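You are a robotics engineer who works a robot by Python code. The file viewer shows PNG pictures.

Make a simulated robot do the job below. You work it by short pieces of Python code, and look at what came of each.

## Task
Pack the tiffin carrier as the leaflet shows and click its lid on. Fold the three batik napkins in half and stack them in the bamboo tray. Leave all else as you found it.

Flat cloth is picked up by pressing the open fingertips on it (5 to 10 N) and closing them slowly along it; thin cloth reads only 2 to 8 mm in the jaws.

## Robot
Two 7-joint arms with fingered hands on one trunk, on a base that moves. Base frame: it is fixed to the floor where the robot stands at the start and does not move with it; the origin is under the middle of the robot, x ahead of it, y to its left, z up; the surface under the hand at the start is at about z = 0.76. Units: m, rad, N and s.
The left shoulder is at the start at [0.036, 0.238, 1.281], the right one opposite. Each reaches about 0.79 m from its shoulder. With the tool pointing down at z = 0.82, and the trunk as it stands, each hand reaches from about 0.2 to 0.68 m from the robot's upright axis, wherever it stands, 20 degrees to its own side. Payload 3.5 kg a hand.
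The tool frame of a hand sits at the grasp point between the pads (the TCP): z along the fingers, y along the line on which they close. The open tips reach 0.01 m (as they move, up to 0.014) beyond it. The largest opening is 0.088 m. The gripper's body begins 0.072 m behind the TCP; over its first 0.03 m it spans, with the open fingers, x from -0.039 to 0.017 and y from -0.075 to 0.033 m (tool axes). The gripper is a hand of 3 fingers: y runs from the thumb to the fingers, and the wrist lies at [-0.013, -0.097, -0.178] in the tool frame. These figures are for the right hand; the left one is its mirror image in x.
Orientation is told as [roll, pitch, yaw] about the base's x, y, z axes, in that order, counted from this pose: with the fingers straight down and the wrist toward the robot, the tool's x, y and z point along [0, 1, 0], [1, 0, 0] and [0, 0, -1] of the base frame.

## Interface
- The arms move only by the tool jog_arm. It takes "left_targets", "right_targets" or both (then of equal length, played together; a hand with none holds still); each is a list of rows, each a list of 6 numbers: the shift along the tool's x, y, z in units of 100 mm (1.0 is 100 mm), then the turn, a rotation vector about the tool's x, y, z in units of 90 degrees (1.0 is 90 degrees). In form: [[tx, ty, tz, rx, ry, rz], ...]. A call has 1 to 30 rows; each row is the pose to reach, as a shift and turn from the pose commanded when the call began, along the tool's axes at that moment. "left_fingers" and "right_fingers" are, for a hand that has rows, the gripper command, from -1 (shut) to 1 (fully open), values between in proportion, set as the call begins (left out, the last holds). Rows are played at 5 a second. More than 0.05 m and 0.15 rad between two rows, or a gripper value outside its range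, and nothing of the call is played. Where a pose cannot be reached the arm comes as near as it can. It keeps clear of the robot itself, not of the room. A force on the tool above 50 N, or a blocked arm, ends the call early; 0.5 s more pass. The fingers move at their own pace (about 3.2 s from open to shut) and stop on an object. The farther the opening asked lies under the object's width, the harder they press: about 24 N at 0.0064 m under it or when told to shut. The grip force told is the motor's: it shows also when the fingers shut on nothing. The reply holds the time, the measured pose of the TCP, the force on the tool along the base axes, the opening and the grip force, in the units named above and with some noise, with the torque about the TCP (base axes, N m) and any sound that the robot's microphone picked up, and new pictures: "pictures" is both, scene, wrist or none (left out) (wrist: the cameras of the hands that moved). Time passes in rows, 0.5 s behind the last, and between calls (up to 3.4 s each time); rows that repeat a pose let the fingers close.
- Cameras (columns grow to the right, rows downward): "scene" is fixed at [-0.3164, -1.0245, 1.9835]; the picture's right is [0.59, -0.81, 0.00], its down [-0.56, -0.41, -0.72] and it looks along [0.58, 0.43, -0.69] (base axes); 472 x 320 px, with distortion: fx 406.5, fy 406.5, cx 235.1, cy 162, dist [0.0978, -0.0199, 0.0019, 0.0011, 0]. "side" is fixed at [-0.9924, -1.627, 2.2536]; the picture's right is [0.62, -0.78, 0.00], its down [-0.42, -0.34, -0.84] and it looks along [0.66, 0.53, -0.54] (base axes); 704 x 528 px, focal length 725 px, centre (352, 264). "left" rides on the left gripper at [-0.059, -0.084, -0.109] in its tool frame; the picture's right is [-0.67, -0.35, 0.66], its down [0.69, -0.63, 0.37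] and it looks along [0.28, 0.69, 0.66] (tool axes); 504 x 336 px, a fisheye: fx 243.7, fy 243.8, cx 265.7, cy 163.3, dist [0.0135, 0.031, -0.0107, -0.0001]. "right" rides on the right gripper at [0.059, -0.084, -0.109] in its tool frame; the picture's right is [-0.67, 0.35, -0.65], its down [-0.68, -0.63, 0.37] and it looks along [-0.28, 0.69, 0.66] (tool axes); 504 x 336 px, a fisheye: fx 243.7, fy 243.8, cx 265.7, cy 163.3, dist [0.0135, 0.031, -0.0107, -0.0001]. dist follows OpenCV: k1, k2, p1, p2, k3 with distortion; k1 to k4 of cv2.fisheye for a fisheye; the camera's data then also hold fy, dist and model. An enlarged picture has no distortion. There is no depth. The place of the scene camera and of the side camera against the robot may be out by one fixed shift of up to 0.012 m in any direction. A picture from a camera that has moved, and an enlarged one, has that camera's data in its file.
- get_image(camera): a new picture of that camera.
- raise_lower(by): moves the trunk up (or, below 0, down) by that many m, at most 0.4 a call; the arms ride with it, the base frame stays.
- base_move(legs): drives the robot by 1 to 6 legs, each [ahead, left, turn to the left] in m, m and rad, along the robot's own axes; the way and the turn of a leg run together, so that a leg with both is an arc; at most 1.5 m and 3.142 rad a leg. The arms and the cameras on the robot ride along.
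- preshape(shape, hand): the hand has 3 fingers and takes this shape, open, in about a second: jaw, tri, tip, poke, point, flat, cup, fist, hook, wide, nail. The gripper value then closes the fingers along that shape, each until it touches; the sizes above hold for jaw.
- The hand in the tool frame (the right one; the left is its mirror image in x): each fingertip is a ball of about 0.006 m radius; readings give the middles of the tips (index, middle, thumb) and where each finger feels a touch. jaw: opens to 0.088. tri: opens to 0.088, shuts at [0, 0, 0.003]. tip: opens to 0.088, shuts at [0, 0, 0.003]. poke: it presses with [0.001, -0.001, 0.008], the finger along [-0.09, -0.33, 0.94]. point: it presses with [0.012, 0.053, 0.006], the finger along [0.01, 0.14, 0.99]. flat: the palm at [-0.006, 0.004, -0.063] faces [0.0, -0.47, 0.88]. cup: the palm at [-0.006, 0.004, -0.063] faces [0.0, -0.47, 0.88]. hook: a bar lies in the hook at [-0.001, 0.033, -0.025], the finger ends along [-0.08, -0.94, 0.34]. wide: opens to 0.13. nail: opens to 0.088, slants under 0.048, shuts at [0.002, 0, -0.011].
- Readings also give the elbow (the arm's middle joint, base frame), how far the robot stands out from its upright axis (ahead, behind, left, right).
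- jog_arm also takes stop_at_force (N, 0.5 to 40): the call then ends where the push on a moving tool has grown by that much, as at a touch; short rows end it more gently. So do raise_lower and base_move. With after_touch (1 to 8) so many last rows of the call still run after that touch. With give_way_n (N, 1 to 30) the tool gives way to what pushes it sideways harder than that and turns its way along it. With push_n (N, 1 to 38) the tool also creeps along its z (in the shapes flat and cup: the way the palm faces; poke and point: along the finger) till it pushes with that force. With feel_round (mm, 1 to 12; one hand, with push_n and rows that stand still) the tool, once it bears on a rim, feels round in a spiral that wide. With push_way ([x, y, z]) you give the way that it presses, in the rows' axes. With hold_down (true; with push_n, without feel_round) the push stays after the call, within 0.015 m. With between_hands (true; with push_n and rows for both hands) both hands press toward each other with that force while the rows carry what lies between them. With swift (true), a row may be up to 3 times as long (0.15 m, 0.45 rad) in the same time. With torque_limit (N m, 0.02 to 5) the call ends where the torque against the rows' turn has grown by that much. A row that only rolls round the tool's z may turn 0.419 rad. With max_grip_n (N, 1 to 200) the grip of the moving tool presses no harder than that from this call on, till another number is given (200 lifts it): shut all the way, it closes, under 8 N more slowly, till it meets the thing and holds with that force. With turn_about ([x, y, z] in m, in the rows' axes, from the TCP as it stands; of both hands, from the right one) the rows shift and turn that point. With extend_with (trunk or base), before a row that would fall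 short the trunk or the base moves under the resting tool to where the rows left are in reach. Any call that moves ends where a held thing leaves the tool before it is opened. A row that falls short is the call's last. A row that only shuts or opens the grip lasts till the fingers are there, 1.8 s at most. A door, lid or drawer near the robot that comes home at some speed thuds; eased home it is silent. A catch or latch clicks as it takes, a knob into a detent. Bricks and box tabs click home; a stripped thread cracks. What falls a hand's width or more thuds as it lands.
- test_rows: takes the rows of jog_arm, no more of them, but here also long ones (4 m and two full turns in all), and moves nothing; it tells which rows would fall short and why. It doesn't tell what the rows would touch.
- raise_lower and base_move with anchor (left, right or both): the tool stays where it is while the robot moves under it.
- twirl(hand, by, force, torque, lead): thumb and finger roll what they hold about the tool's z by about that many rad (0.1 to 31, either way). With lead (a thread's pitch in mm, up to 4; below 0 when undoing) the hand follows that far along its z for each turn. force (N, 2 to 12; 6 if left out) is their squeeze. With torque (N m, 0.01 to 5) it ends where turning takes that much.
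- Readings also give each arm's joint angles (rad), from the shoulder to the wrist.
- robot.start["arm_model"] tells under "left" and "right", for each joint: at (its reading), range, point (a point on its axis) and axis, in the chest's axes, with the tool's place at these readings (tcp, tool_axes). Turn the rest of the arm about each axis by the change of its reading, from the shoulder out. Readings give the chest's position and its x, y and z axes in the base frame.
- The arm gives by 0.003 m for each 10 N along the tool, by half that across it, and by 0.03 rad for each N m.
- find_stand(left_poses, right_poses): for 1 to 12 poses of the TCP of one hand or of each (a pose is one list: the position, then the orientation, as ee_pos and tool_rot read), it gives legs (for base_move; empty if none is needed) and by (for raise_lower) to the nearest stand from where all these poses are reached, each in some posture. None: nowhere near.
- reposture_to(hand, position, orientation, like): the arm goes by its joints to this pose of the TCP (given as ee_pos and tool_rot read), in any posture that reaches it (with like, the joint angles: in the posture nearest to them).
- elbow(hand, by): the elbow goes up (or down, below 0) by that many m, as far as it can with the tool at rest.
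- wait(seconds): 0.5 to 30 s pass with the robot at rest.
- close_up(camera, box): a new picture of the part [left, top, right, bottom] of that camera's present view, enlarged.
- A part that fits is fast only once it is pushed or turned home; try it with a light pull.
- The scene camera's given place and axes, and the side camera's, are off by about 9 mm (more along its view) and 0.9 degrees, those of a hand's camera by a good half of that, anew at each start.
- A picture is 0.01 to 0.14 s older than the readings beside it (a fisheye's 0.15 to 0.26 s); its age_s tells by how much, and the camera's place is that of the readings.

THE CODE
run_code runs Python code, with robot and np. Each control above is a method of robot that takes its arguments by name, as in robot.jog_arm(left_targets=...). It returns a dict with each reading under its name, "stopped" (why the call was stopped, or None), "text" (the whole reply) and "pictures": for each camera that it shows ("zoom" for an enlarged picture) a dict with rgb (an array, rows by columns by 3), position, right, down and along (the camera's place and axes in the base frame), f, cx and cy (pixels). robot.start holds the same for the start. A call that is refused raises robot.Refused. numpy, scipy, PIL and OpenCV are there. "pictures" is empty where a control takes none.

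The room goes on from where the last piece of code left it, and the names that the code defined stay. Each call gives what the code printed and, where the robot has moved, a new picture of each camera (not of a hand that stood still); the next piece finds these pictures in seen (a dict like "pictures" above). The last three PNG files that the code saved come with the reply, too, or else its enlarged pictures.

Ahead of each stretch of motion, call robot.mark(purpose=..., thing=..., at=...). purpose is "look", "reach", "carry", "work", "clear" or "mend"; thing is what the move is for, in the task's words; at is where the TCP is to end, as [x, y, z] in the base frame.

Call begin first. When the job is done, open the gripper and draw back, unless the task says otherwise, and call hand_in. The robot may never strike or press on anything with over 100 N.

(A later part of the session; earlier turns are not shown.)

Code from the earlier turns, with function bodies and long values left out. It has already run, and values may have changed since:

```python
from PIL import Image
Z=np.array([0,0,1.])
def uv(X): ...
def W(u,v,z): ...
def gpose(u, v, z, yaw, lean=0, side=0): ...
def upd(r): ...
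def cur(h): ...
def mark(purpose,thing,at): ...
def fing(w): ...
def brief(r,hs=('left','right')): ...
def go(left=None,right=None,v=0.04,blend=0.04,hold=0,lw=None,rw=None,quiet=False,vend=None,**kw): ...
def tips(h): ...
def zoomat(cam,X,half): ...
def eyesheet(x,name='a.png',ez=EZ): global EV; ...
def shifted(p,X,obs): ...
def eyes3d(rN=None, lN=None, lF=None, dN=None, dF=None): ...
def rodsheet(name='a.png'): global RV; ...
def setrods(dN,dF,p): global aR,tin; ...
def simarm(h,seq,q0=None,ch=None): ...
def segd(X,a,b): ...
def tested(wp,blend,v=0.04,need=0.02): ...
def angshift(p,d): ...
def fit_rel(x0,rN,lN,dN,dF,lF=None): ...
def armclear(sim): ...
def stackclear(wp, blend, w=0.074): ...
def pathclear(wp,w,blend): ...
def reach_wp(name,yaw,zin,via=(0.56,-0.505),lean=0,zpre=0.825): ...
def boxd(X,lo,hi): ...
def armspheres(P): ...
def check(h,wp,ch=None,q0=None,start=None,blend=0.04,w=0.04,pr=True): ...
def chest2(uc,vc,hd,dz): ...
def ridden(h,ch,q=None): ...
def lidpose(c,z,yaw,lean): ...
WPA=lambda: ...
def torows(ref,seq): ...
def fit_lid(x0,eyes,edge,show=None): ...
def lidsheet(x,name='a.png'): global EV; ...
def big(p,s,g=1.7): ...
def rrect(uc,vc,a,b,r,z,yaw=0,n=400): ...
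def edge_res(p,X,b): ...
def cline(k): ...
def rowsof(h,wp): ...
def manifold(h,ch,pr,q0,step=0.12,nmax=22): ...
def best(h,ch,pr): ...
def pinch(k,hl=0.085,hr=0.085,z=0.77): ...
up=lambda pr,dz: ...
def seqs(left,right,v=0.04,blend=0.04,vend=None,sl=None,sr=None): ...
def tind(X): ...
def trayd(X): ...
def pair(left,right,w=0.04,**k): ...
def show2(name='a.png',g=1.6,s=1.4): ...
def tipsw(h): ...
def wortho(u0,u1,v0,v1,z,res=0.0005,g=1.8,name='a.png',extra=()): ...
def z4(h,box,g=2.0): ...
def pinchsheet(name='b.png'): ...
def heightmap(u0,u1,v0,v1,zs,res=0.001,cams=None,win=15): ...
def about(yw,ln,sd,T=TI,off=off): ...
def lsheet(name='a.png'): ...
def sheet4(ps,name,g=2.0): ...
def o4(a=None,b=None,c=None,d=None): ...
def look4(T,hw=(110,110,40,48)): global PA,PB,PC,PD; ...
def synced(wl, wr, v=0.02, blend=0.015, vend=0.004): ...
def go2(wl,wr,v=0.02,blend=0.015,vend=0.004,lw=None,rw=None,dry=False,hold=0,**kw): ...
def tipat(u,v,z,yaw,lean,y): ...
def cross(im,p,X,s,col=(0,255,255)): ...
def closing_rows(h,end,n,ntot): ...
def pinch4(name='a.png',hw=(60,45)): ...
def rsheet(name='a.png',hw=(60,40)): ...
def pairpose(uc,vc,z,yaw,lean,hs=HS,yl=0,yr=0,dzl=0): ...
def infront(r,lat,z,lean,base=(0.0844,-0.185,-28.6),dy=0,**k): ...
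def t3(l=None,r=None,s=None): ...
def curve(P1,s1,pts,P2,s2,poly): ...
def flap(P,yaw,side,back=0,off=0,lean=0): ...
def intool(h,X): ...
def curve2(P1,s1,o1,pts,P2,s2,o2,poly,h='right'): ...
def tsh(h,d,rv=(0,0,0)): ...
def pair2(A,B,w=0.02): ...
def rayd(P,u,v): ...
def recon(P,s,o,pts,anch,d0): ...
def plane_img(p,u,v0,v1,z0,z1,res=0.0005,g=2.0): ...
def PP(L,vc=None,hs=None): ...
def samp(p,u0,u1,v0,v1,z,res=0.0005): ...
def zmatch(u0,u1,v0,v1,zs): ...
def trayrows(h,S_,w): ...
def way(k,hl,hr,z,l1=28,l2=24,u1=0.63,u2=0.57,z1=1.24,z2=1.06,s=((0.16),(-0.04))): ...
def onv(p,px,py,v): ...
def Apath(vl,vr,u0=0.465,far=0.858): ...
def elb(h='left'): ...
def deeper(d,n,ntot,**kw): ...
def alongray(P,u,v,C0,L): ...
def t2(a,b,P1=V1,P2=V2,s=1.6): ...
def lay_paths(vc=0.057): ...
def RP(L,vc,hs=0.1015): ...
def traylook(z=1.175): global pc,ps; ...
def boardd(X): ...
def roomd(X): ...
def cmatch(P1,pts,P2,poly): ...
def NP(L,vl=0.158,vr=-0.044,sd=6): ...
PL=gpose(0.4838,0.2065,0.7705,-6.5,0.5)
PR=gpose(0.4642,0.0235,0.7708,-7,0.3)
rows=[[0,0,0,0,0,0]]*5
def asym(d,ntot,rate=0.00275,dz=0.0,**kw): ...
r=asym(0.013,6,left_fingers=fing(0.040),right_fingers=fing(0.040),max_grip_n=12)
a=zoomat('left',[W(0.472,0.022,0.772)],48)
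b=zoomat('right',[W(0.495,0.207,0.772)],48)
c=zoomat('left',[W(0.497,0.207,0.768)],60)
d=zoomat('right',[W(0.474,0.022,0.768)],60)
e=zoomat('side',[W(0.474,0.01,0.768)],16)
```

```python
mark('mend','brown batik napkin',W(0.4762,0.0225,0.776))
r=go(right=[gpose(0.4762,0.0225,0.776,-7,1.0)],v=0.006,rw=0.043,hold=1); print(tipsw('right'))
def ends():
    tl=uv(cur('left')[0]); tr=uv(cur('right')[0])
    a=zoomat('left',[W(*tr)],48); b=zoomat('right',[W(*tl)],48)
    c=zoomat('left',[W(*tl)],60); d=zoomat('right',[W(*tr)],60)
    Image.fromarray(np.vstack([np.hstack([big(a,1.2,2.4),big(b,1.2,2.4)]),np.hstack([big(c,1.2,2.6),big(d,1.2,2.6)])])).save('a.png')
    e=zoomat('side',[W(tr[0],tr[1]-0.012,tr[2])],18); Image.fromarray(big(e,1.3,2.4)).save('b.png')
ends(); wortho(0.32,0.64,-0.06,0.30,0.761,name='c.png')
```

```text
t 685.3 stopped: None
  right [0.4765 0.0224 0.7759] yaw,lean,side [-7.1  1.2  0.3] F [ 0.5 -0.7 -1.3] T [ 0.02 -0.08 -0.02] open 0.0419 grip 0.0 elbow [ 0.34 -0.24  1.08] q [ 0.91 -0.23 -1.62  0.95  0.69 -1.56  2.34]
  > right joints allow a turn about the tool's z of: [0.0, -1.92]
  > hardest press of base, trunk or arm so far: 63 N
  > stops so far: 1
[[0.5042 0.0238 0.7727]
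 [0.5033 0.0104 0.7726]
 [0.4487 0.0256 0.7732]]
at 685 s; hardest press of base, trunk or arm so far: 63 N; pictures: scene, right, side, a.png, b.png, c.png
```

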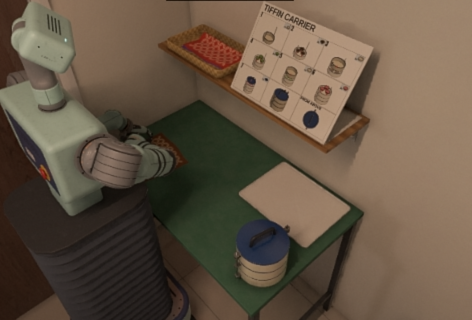

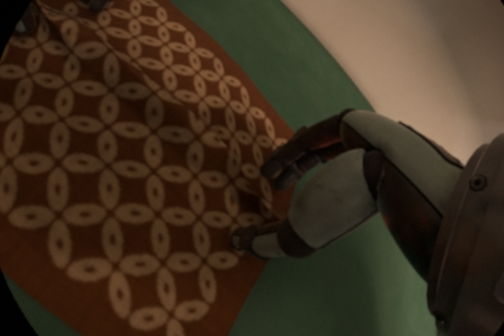

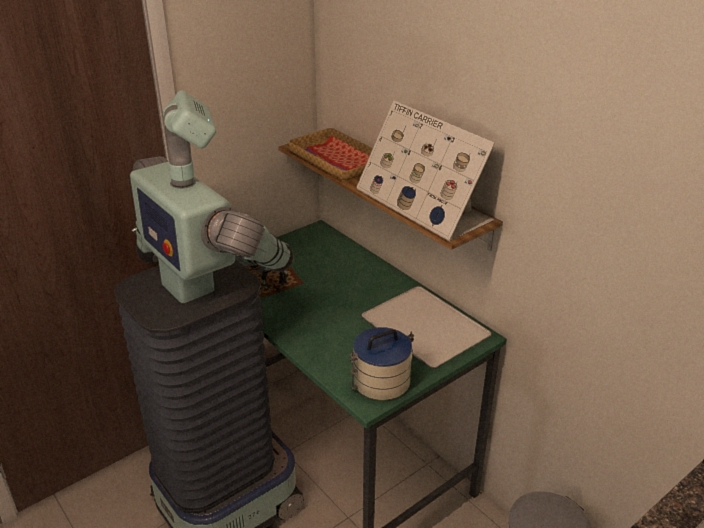

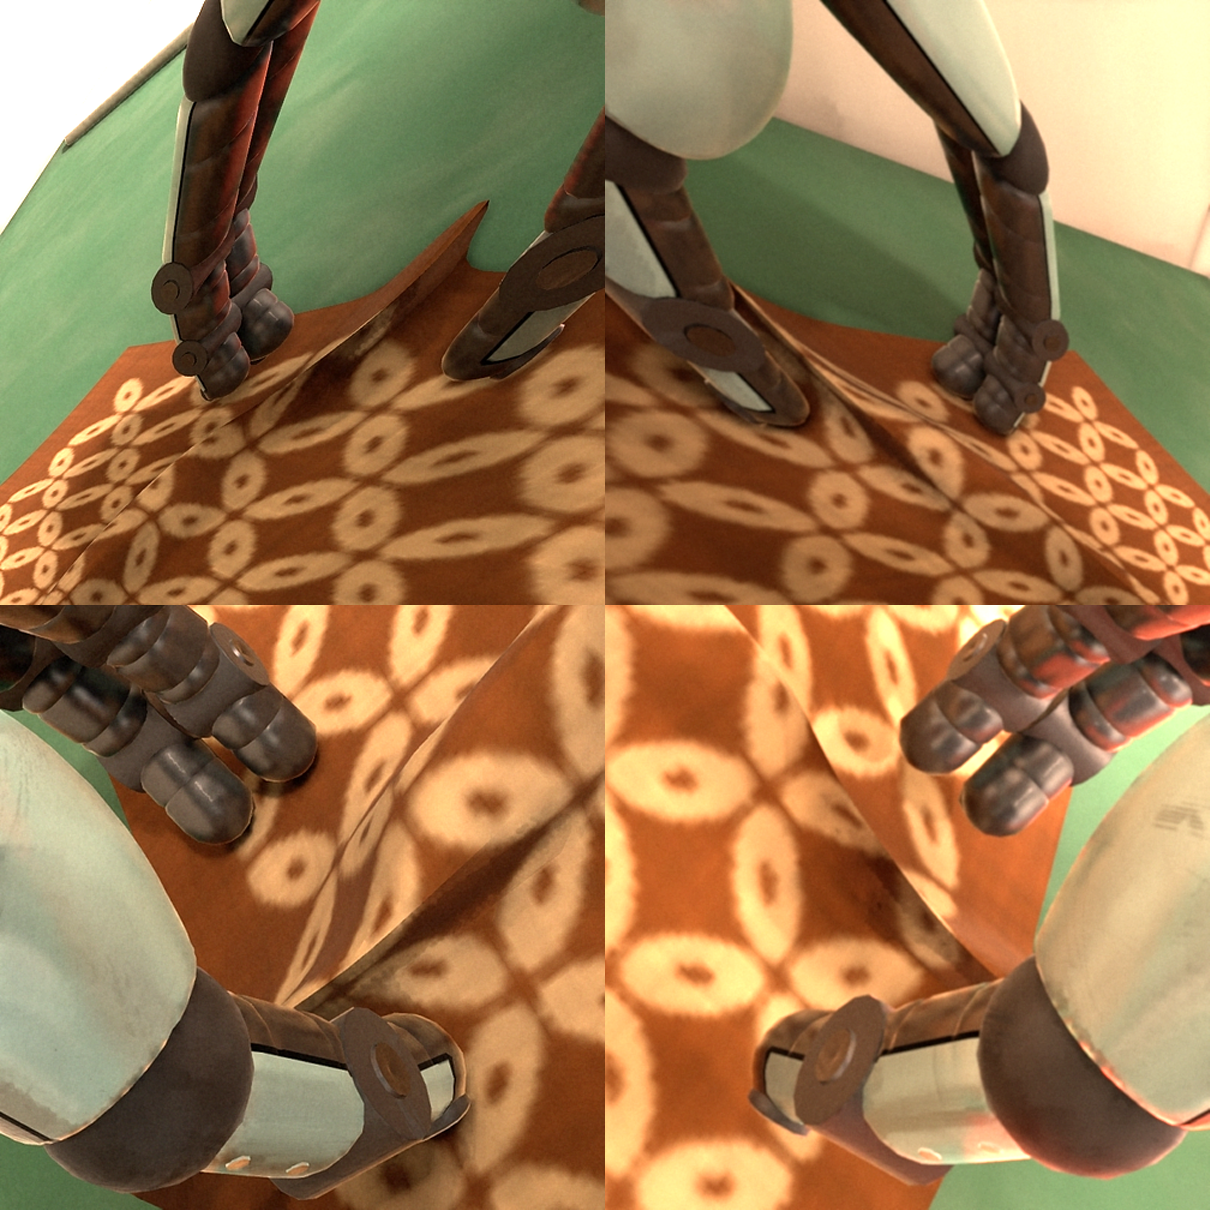

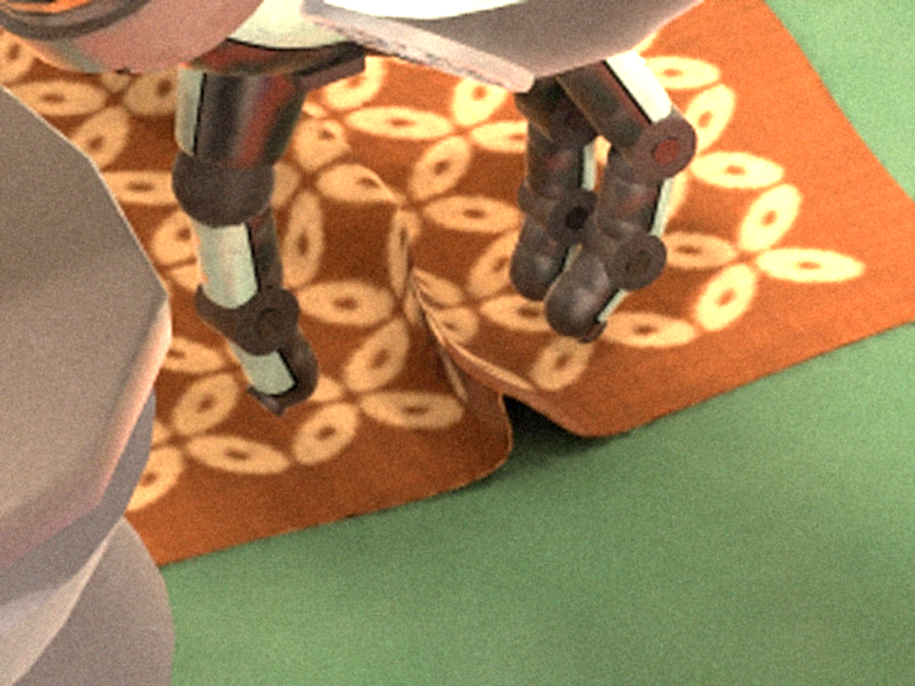

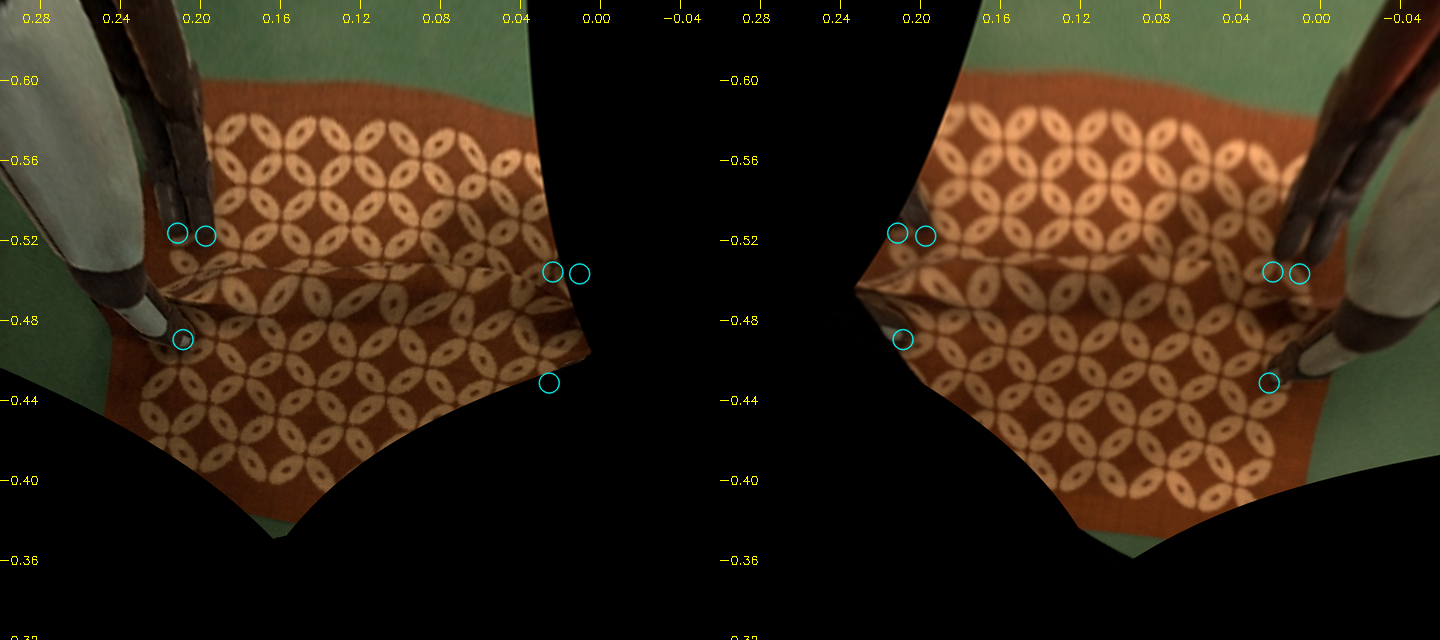

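```python
mark('work','brown batik napkin',W(0.495,0.02,0.77))
r=go(right=[gpose(0.4762,0.0225,0.7700,-7,1.0)],v=0.005,vend=0.002,quiet=True)
rows=[[0,0,0,0,0,0]]*4
r=upd(robot.jog_arm(left_targets=rows,right_targets=rows,push_n=8)); brief(r); print(tipsw('left'),tipsw('right'))
```

```text
t 687.5 stopped: None
  left [0.4967 0.2052 0.7698] yaw,lean,side [-6.5  0.3 -0.1] F [-1.   0.5 10.9] T [-0.2   0.31 -0.15] open 0.04 grip 0.1 elbow [0.12 0.19 0.98] q [-0.13  0.25  0.09  1.68  0.71 -1.07  0.02]
  right [0.4755 0.0222 0.7695] yaw,lean,side [-7.1  1.   0.4] F [ 2.2 -0.1  9.7] T [-0.04  0.28  0.  ] open 0.0426 grip 0.1 elbow [ 0.34 -0.23  1.08] q [ 0.9  -0.25 -1.63  0.9   0.68 -1.52  2.33]
  > left_mean force: [-1.0, 1.25, 7.18]
  > right_mean force: [1.55, 0.04, 5.48]
  > right_touch: [-, -, [0.0031, -0.031, 0.0098]]
  > left joints allow a turn about the tool's z of: [4.538, -0.524]
  > right joints allow a turn about the tool's z of: [0.0, -1.92]
  > hardest press of base, trunk or arm so far: 63 N
  > stops so far: 1
[[0.5217 0.1973 0.7671]
 [0.5232 0.2113 0.7668]
 [0.4714 0.2081 0.7664]] [[0.5032 0.0237 0.7662]
 [0.5023 0.0099 0.7672]
 [0.4477 0.0255 0.7669]]
at 688 s; hardest press of base, trunk or arm so far: 63 N; pictures: scene, right, side
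```

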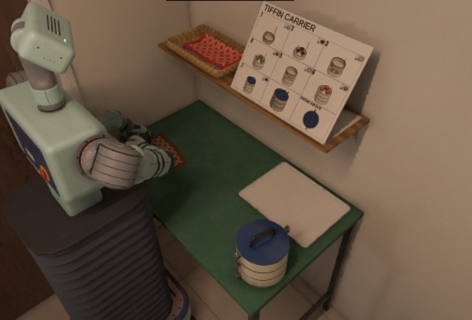

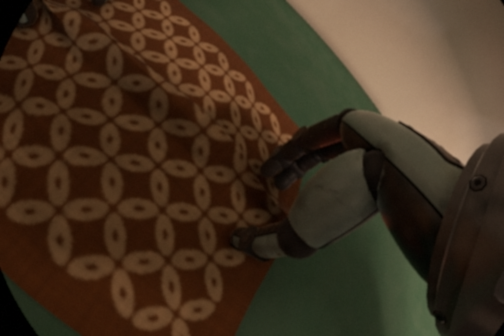

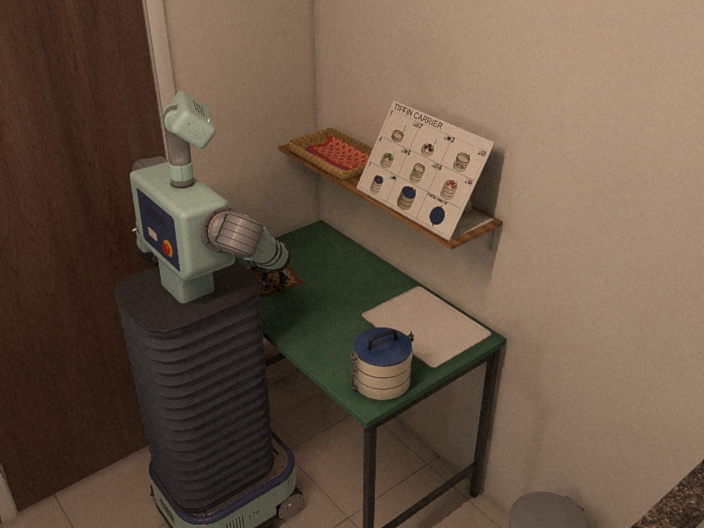

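```python
r=asym(0.019,11,rate=0.0032,left_fingers=-1,right_fingers=-1,max_grip_n=12)
ends(); wortho(0.32,0.64,-0.06,0.30,0.761,name='c.png'); elb()
```

```text
t 690.2 stopped: None
  left [0.5136 0.2038 0.7689] yaw,lean,side [-6.4  0.3 -0.1] F [-6.   1.4  8.2] T [-0.34  0.02 -0.13] open 0.0057 grip 11.8 elbow [0.14 0.19 0.98] q [-0.08  0.25  0.09  1.63  0.7  -1.07  0.03]
  right [0.4921 0.0212 0.7693] yaw,lean,side [-7.   1.1  0.2] F [-2.7  1.4  6.2] T [-0.28  0.17  0.04] open 0.0045 grip 11.9 elbow [ 0.34 -0.23  1.08] q [ 0.92 -0.26 -1.62  0.84  0.67 -1.46  2.28]
  > left_mean force: [-1.4, 0.76, 8.03]
  > right_mean force: [0.73, 1.3, 6.89]
  > left joints allow a turn about the tool's z of: [4.363, -0.524]
  > right joints allow a turn about the tool's z of: [0.0, -1.92]
  > hardest press of base, trunk or arm so far: 63 N
  > stops so far: 1
[[0.5059 0.2001 0.7687]
 [0.5132 0.2134 0.7679]
 [0.4948 0.206  0.7666]] [[0.484  0.0262 0.7708]
 [0.4846 0.0145 0.7681]
 [0.4721 0.0238 0.7672]]
left elbow [0.133 0.196 0.98 ] {'lwall': 0.053, 'handle': 0.005, 'frame': 0.033}
at 691 s; hardest press of base, trunk or arm so far: 63 N; pictures: scene, right, left, side, a.png, b.png, c.png
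```

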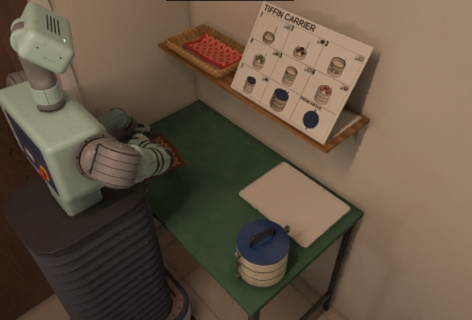

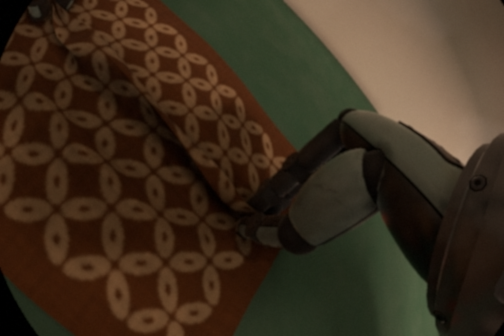

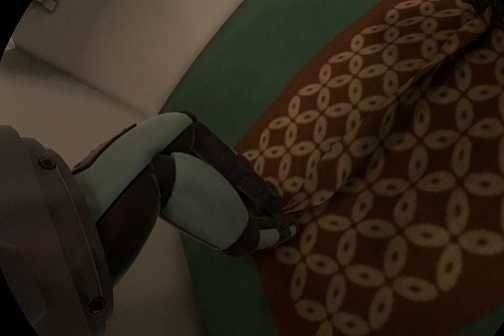

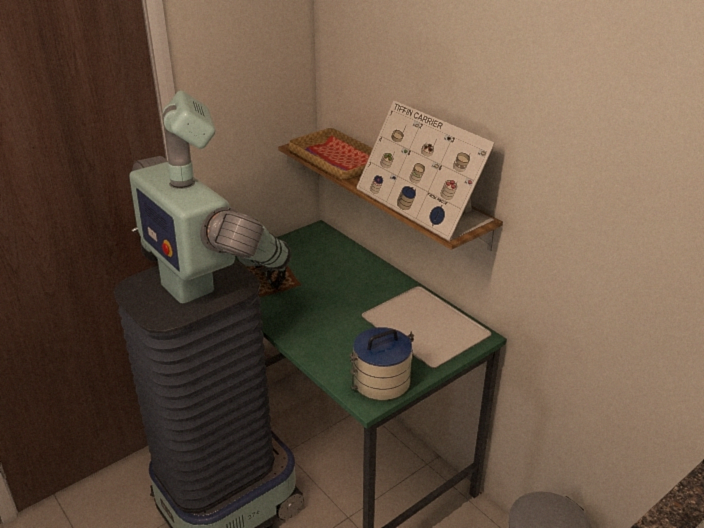

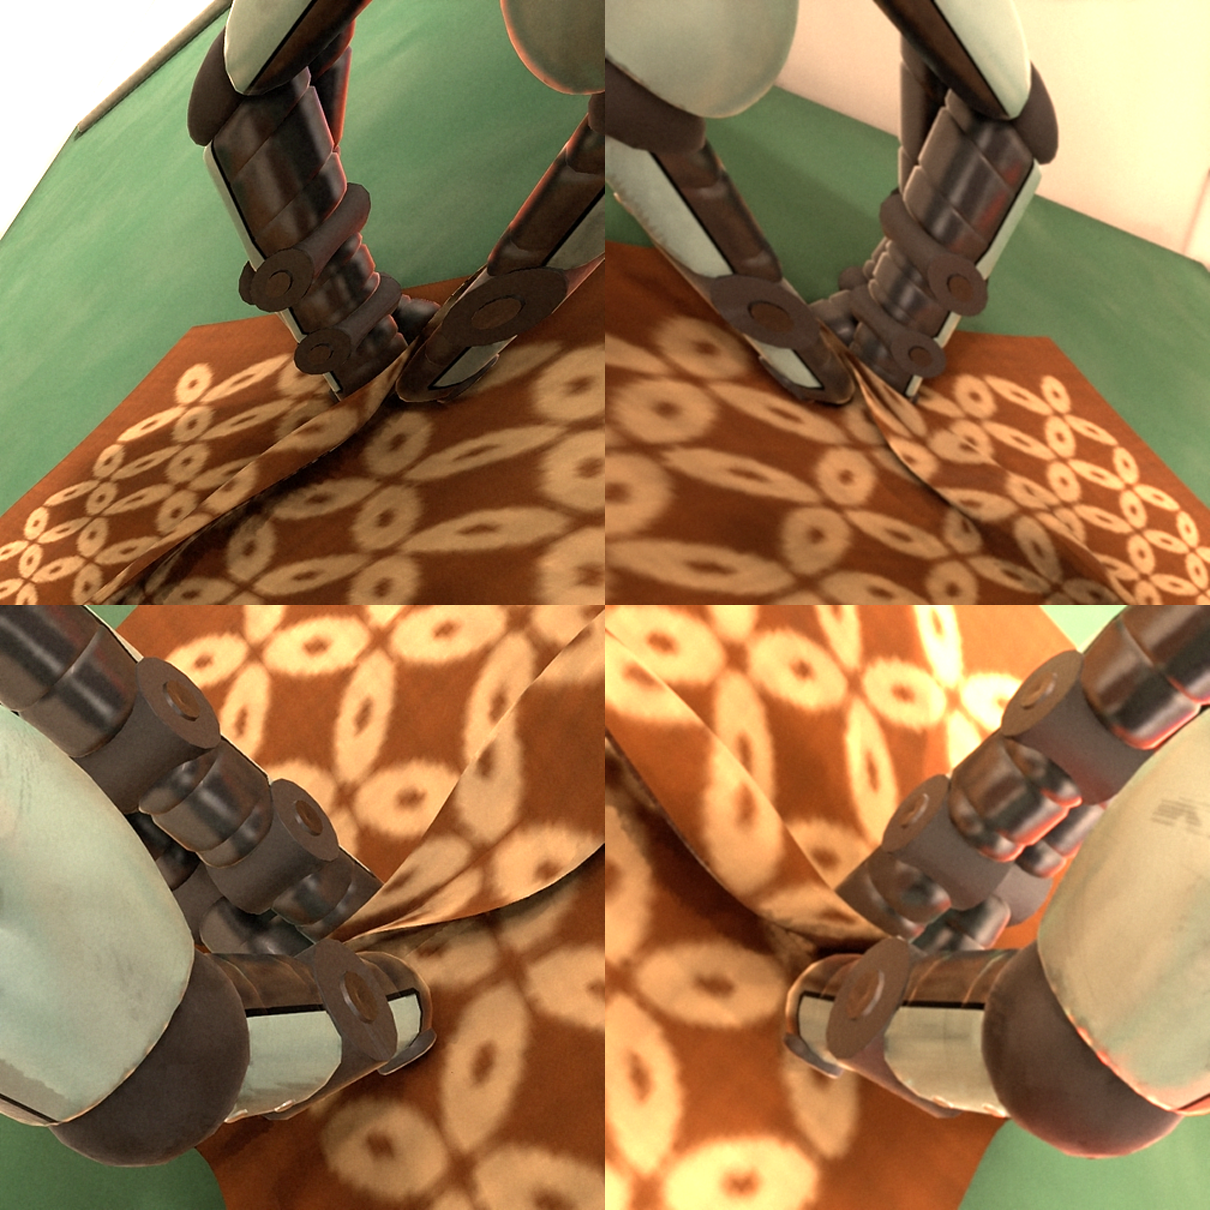

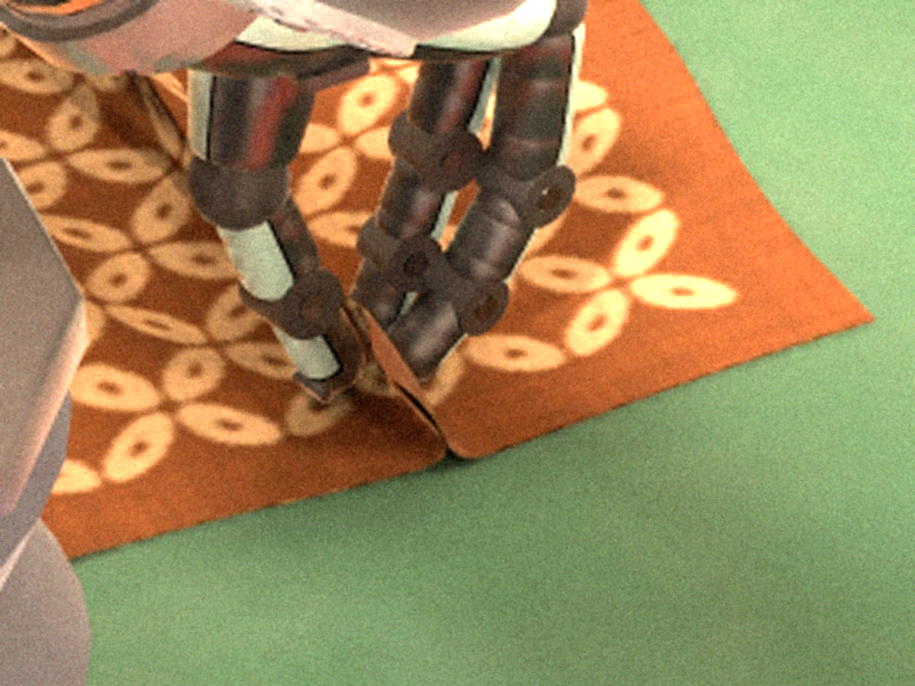

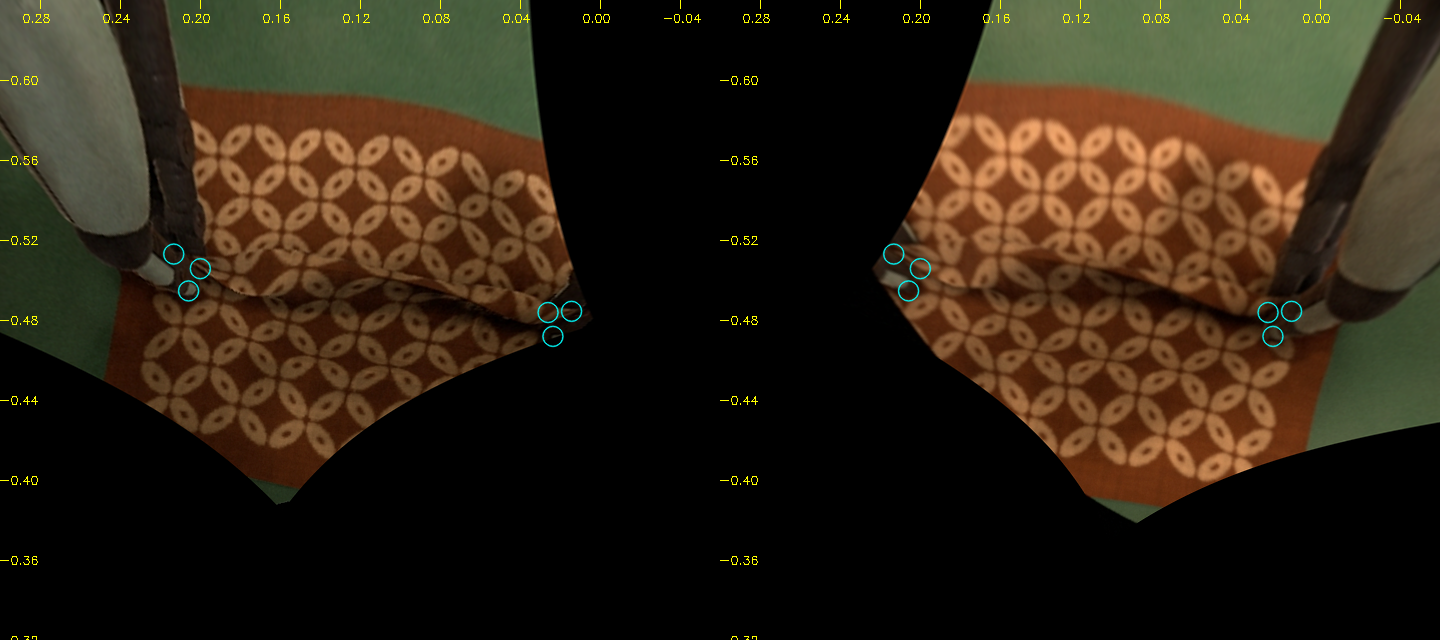

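```python
wl=[gpose(0.507,0.200,0.80,-6.5,1),gpose(0.503,0.180,0.86,-4.5,3),gpose(0.50,0.135,0.92,0,9)]
wr=[gpose(0.486,0.0175,0.80,-7,1),gpose(0.489,-0.0035,0.86,-4.5,3),gpose(0.50,-0.049,0.92,0,9)]
check('left',wl,w=0.006); check('right',wr,w=0.006)
A,B=go2(wl,wr,v=0.02,dry=True); pair2(A[::3],B[::3],0.006)
mark('carry','brown batik napkin',wl[-1][0])
r=go2(wl,wr,v=0.02); elb(); print(tipsw('left'),tipsw('right'))
look4(W(0.50,0.043,0.87),(165,165,45,50))
```

```text
left arm {'lwall': 0.056, 'handle': 0.007, 'frame': 0.035} hand {'table': 0.005} err 0.0001 margin 0.29(j4) |q6|min 1.09 q [-0.15  0.04  0.04  2.23  0.52 -1.49  0.39] elbow [0.11 0.13 0.97]
right arm {} hand {'table': 0.006} err 0.0002 margin 0.16(j2) |q6|min 1.49 q [ 0.99  0.19 -1.44  1.74  0.83 -2.04  2.38] elbow [ 0.4  -0.35  1.11]
12 rows; span 0.184 0.184
every row is in reach
hand gap [0.025 0.025 0.026 0.026]
t 693.6 stopped: None
  left [0.5018 0.1342 0.9179] yaw,lean,side [-0.2  8.8 -0. ] F [-0.4  0.   0. ] T [-0.03 -0.09 -0.1 ] open 0.0007 grip 12.6 elbow [0.11 0.19 0.98] q [-0.15  0.23 -0.06  2.23  0.54 -1.46  0.58]
  right [ 0.5025 -0.0492  0.9176] yaw,lean,side [-0.3  9.1 -0.3] F [ 0.3  1.  -1.5] T [-0.27 -0.15 -0.09] open 0.0022 grip 11.5 elbow [ 0.4  -0.35  1.1 ] q [ 1.    0.18 -1.44  1.73  0.84 -2.06  2.4 ]
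  > left joints allow a turn about the tool's z of: [5.236, -0.524]
  > right joints allow a turn about the tool's z of: [0.698, -2.269]
  > hardest press of base, trunk or arm so far: 63 N
  > stops so far: 1
left elbow [0.11  0.188 0.98 ] {'lwall': 0.083, 'handle': 0.014}
[[0.4975 0.1302 0.9159]
 [0.4975 0.1426 0.9148]
 [0.4847 0.1344 0.9131]] [[ 0.4958 -0.0448  0.9168]
 [ 0.496  -0.0568  0.9156]
 [ 0.4851 -0.0488  0.9128]]
at 694 s; hardest press of base, trunk or arm so far: 63 N; pictures: scene, right, left, side, a.png, b.png
```

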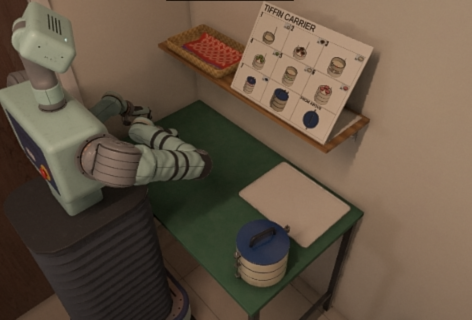

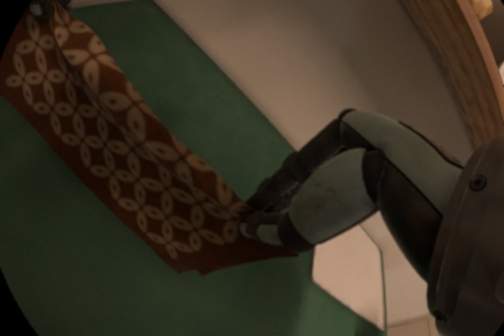

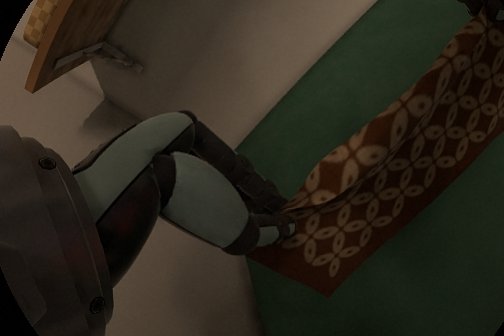

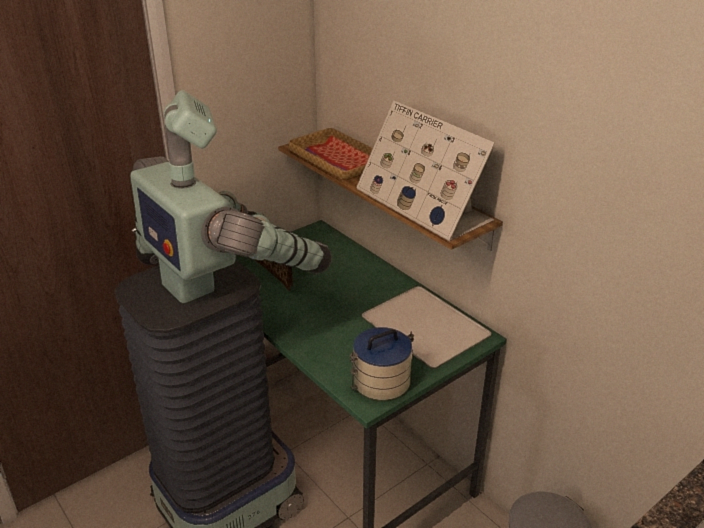

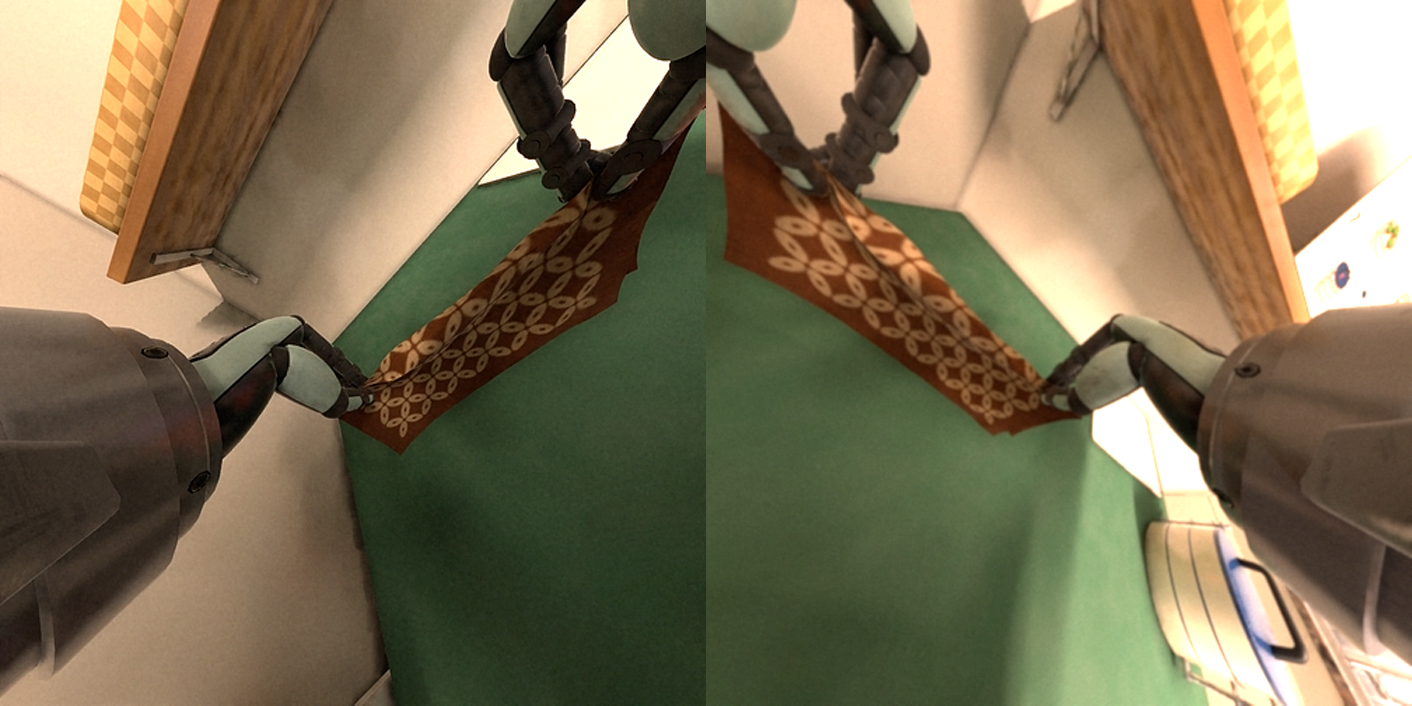

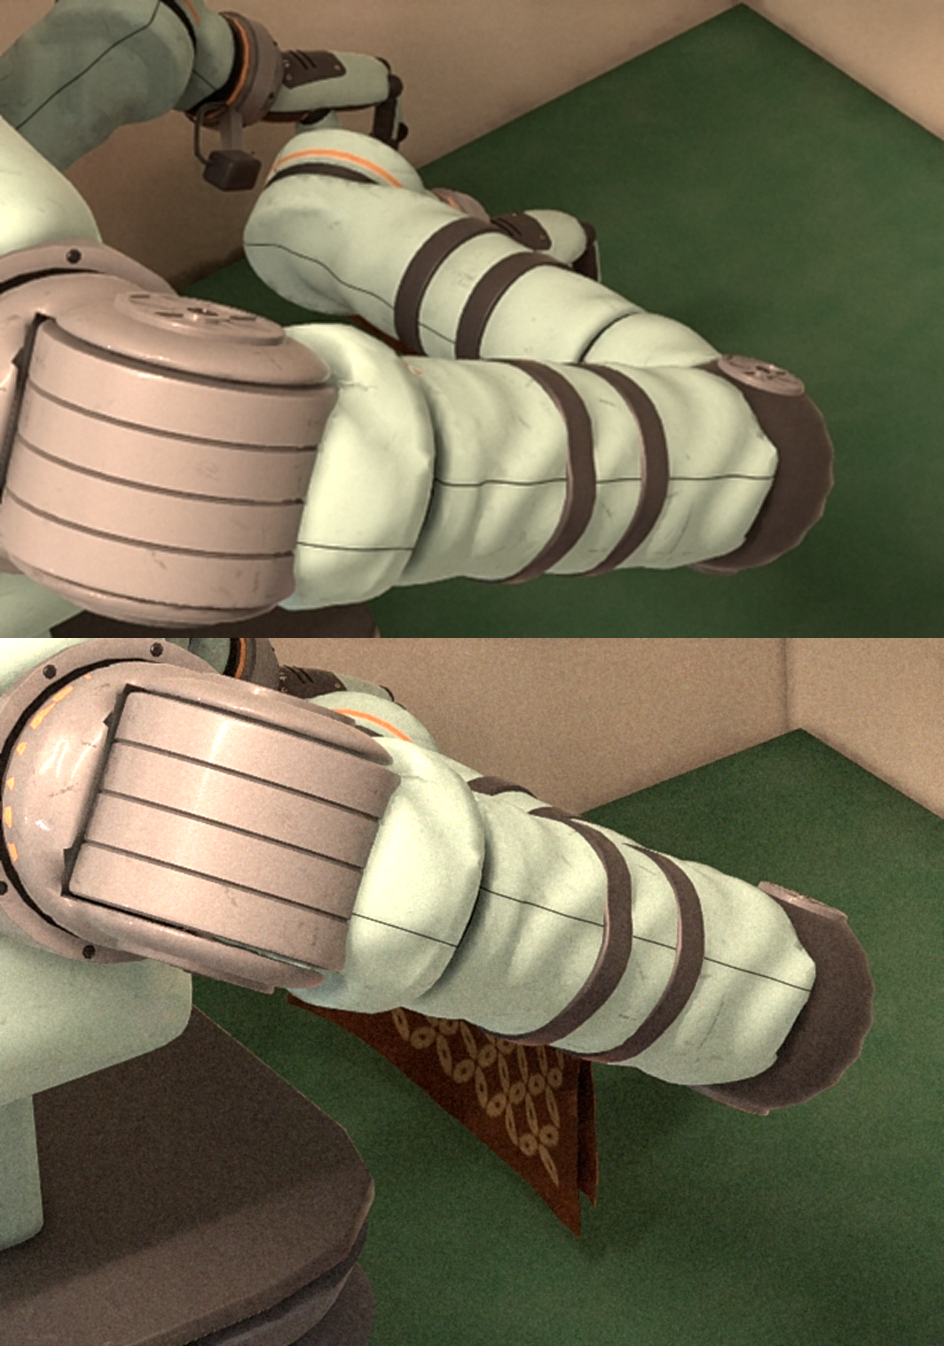

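```python
look4(W(0.49,-0.07,0.83),(60,50,30,26))
```

```text
at 694 s; hardest press of base, trunk or arm so far: 63 N; pictures: a.png, b.png
```

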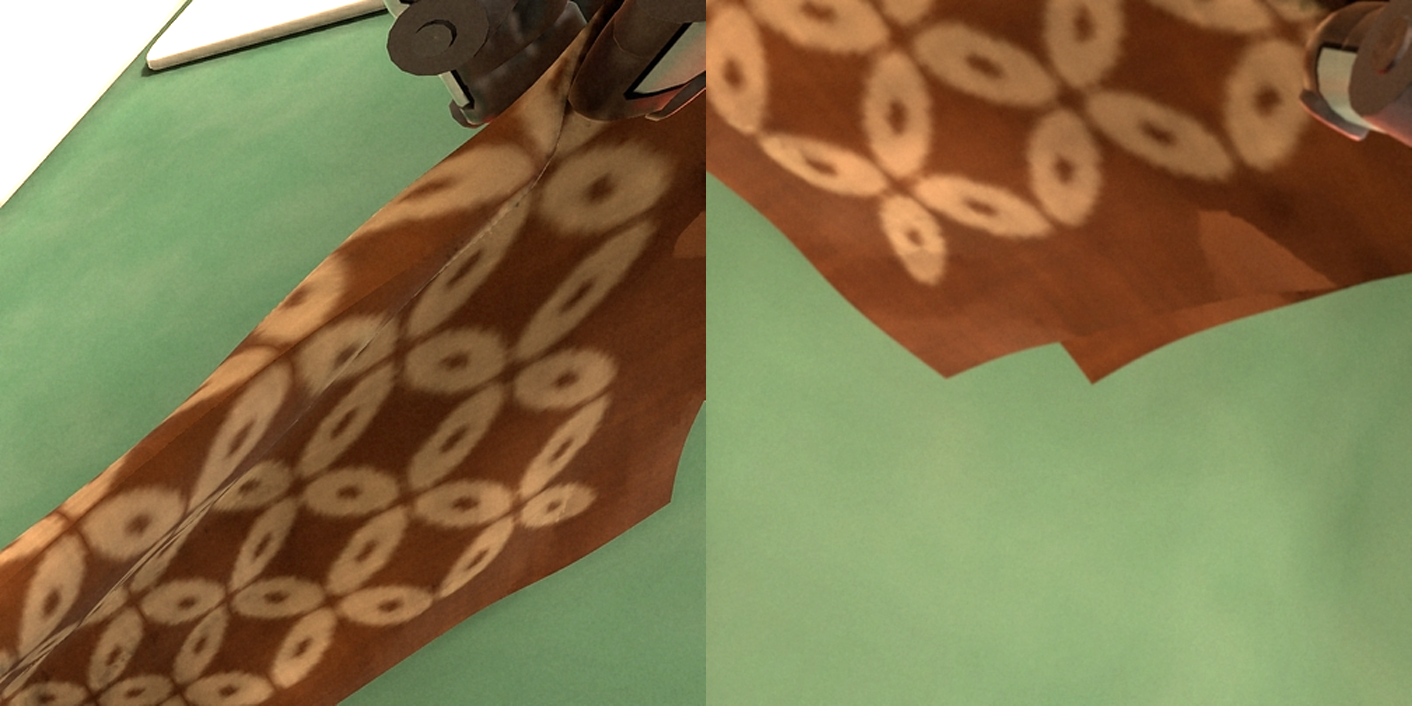

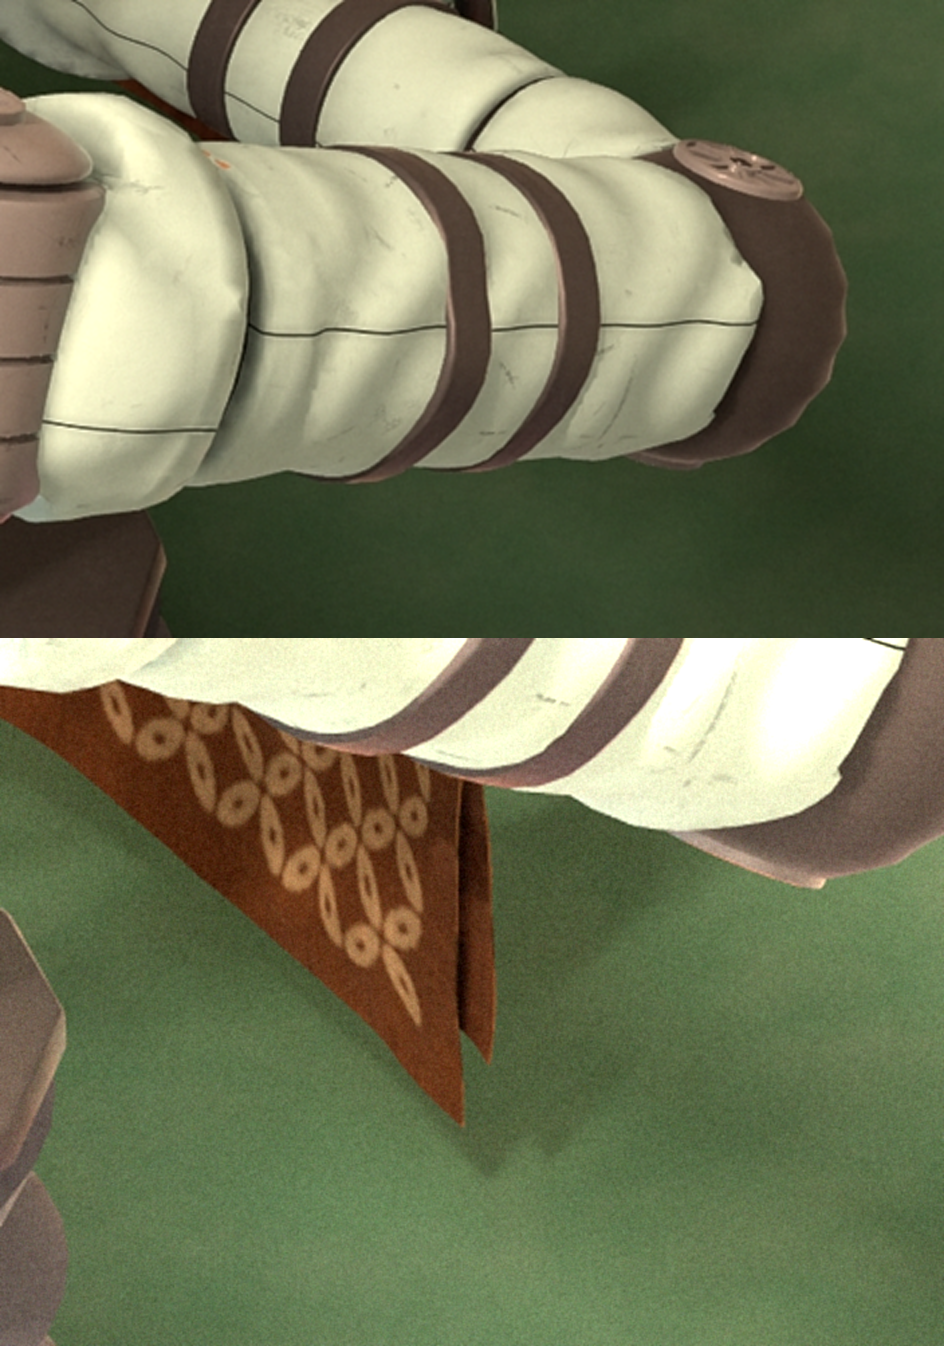

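```python
print('near R',o4((671,502),(947,378),None,(463,1127)))
print('far R',o4(None,(1093,384),None,(489,1064)))
look4(W(0.49,0.165,0.83),(60,60,30,26))
```

```text
near R (array([ 0.4838, -0.0678,  0.7912]), [0.0007, 0.0012, 0.0005])
far R (array([ 0.485 , -0.0799,  0.817 ]), [0.0007, 0.0007])
at 694 s; hardest press of base, trunk or arm so far: 63 N; pictures: a.png, b.png
```

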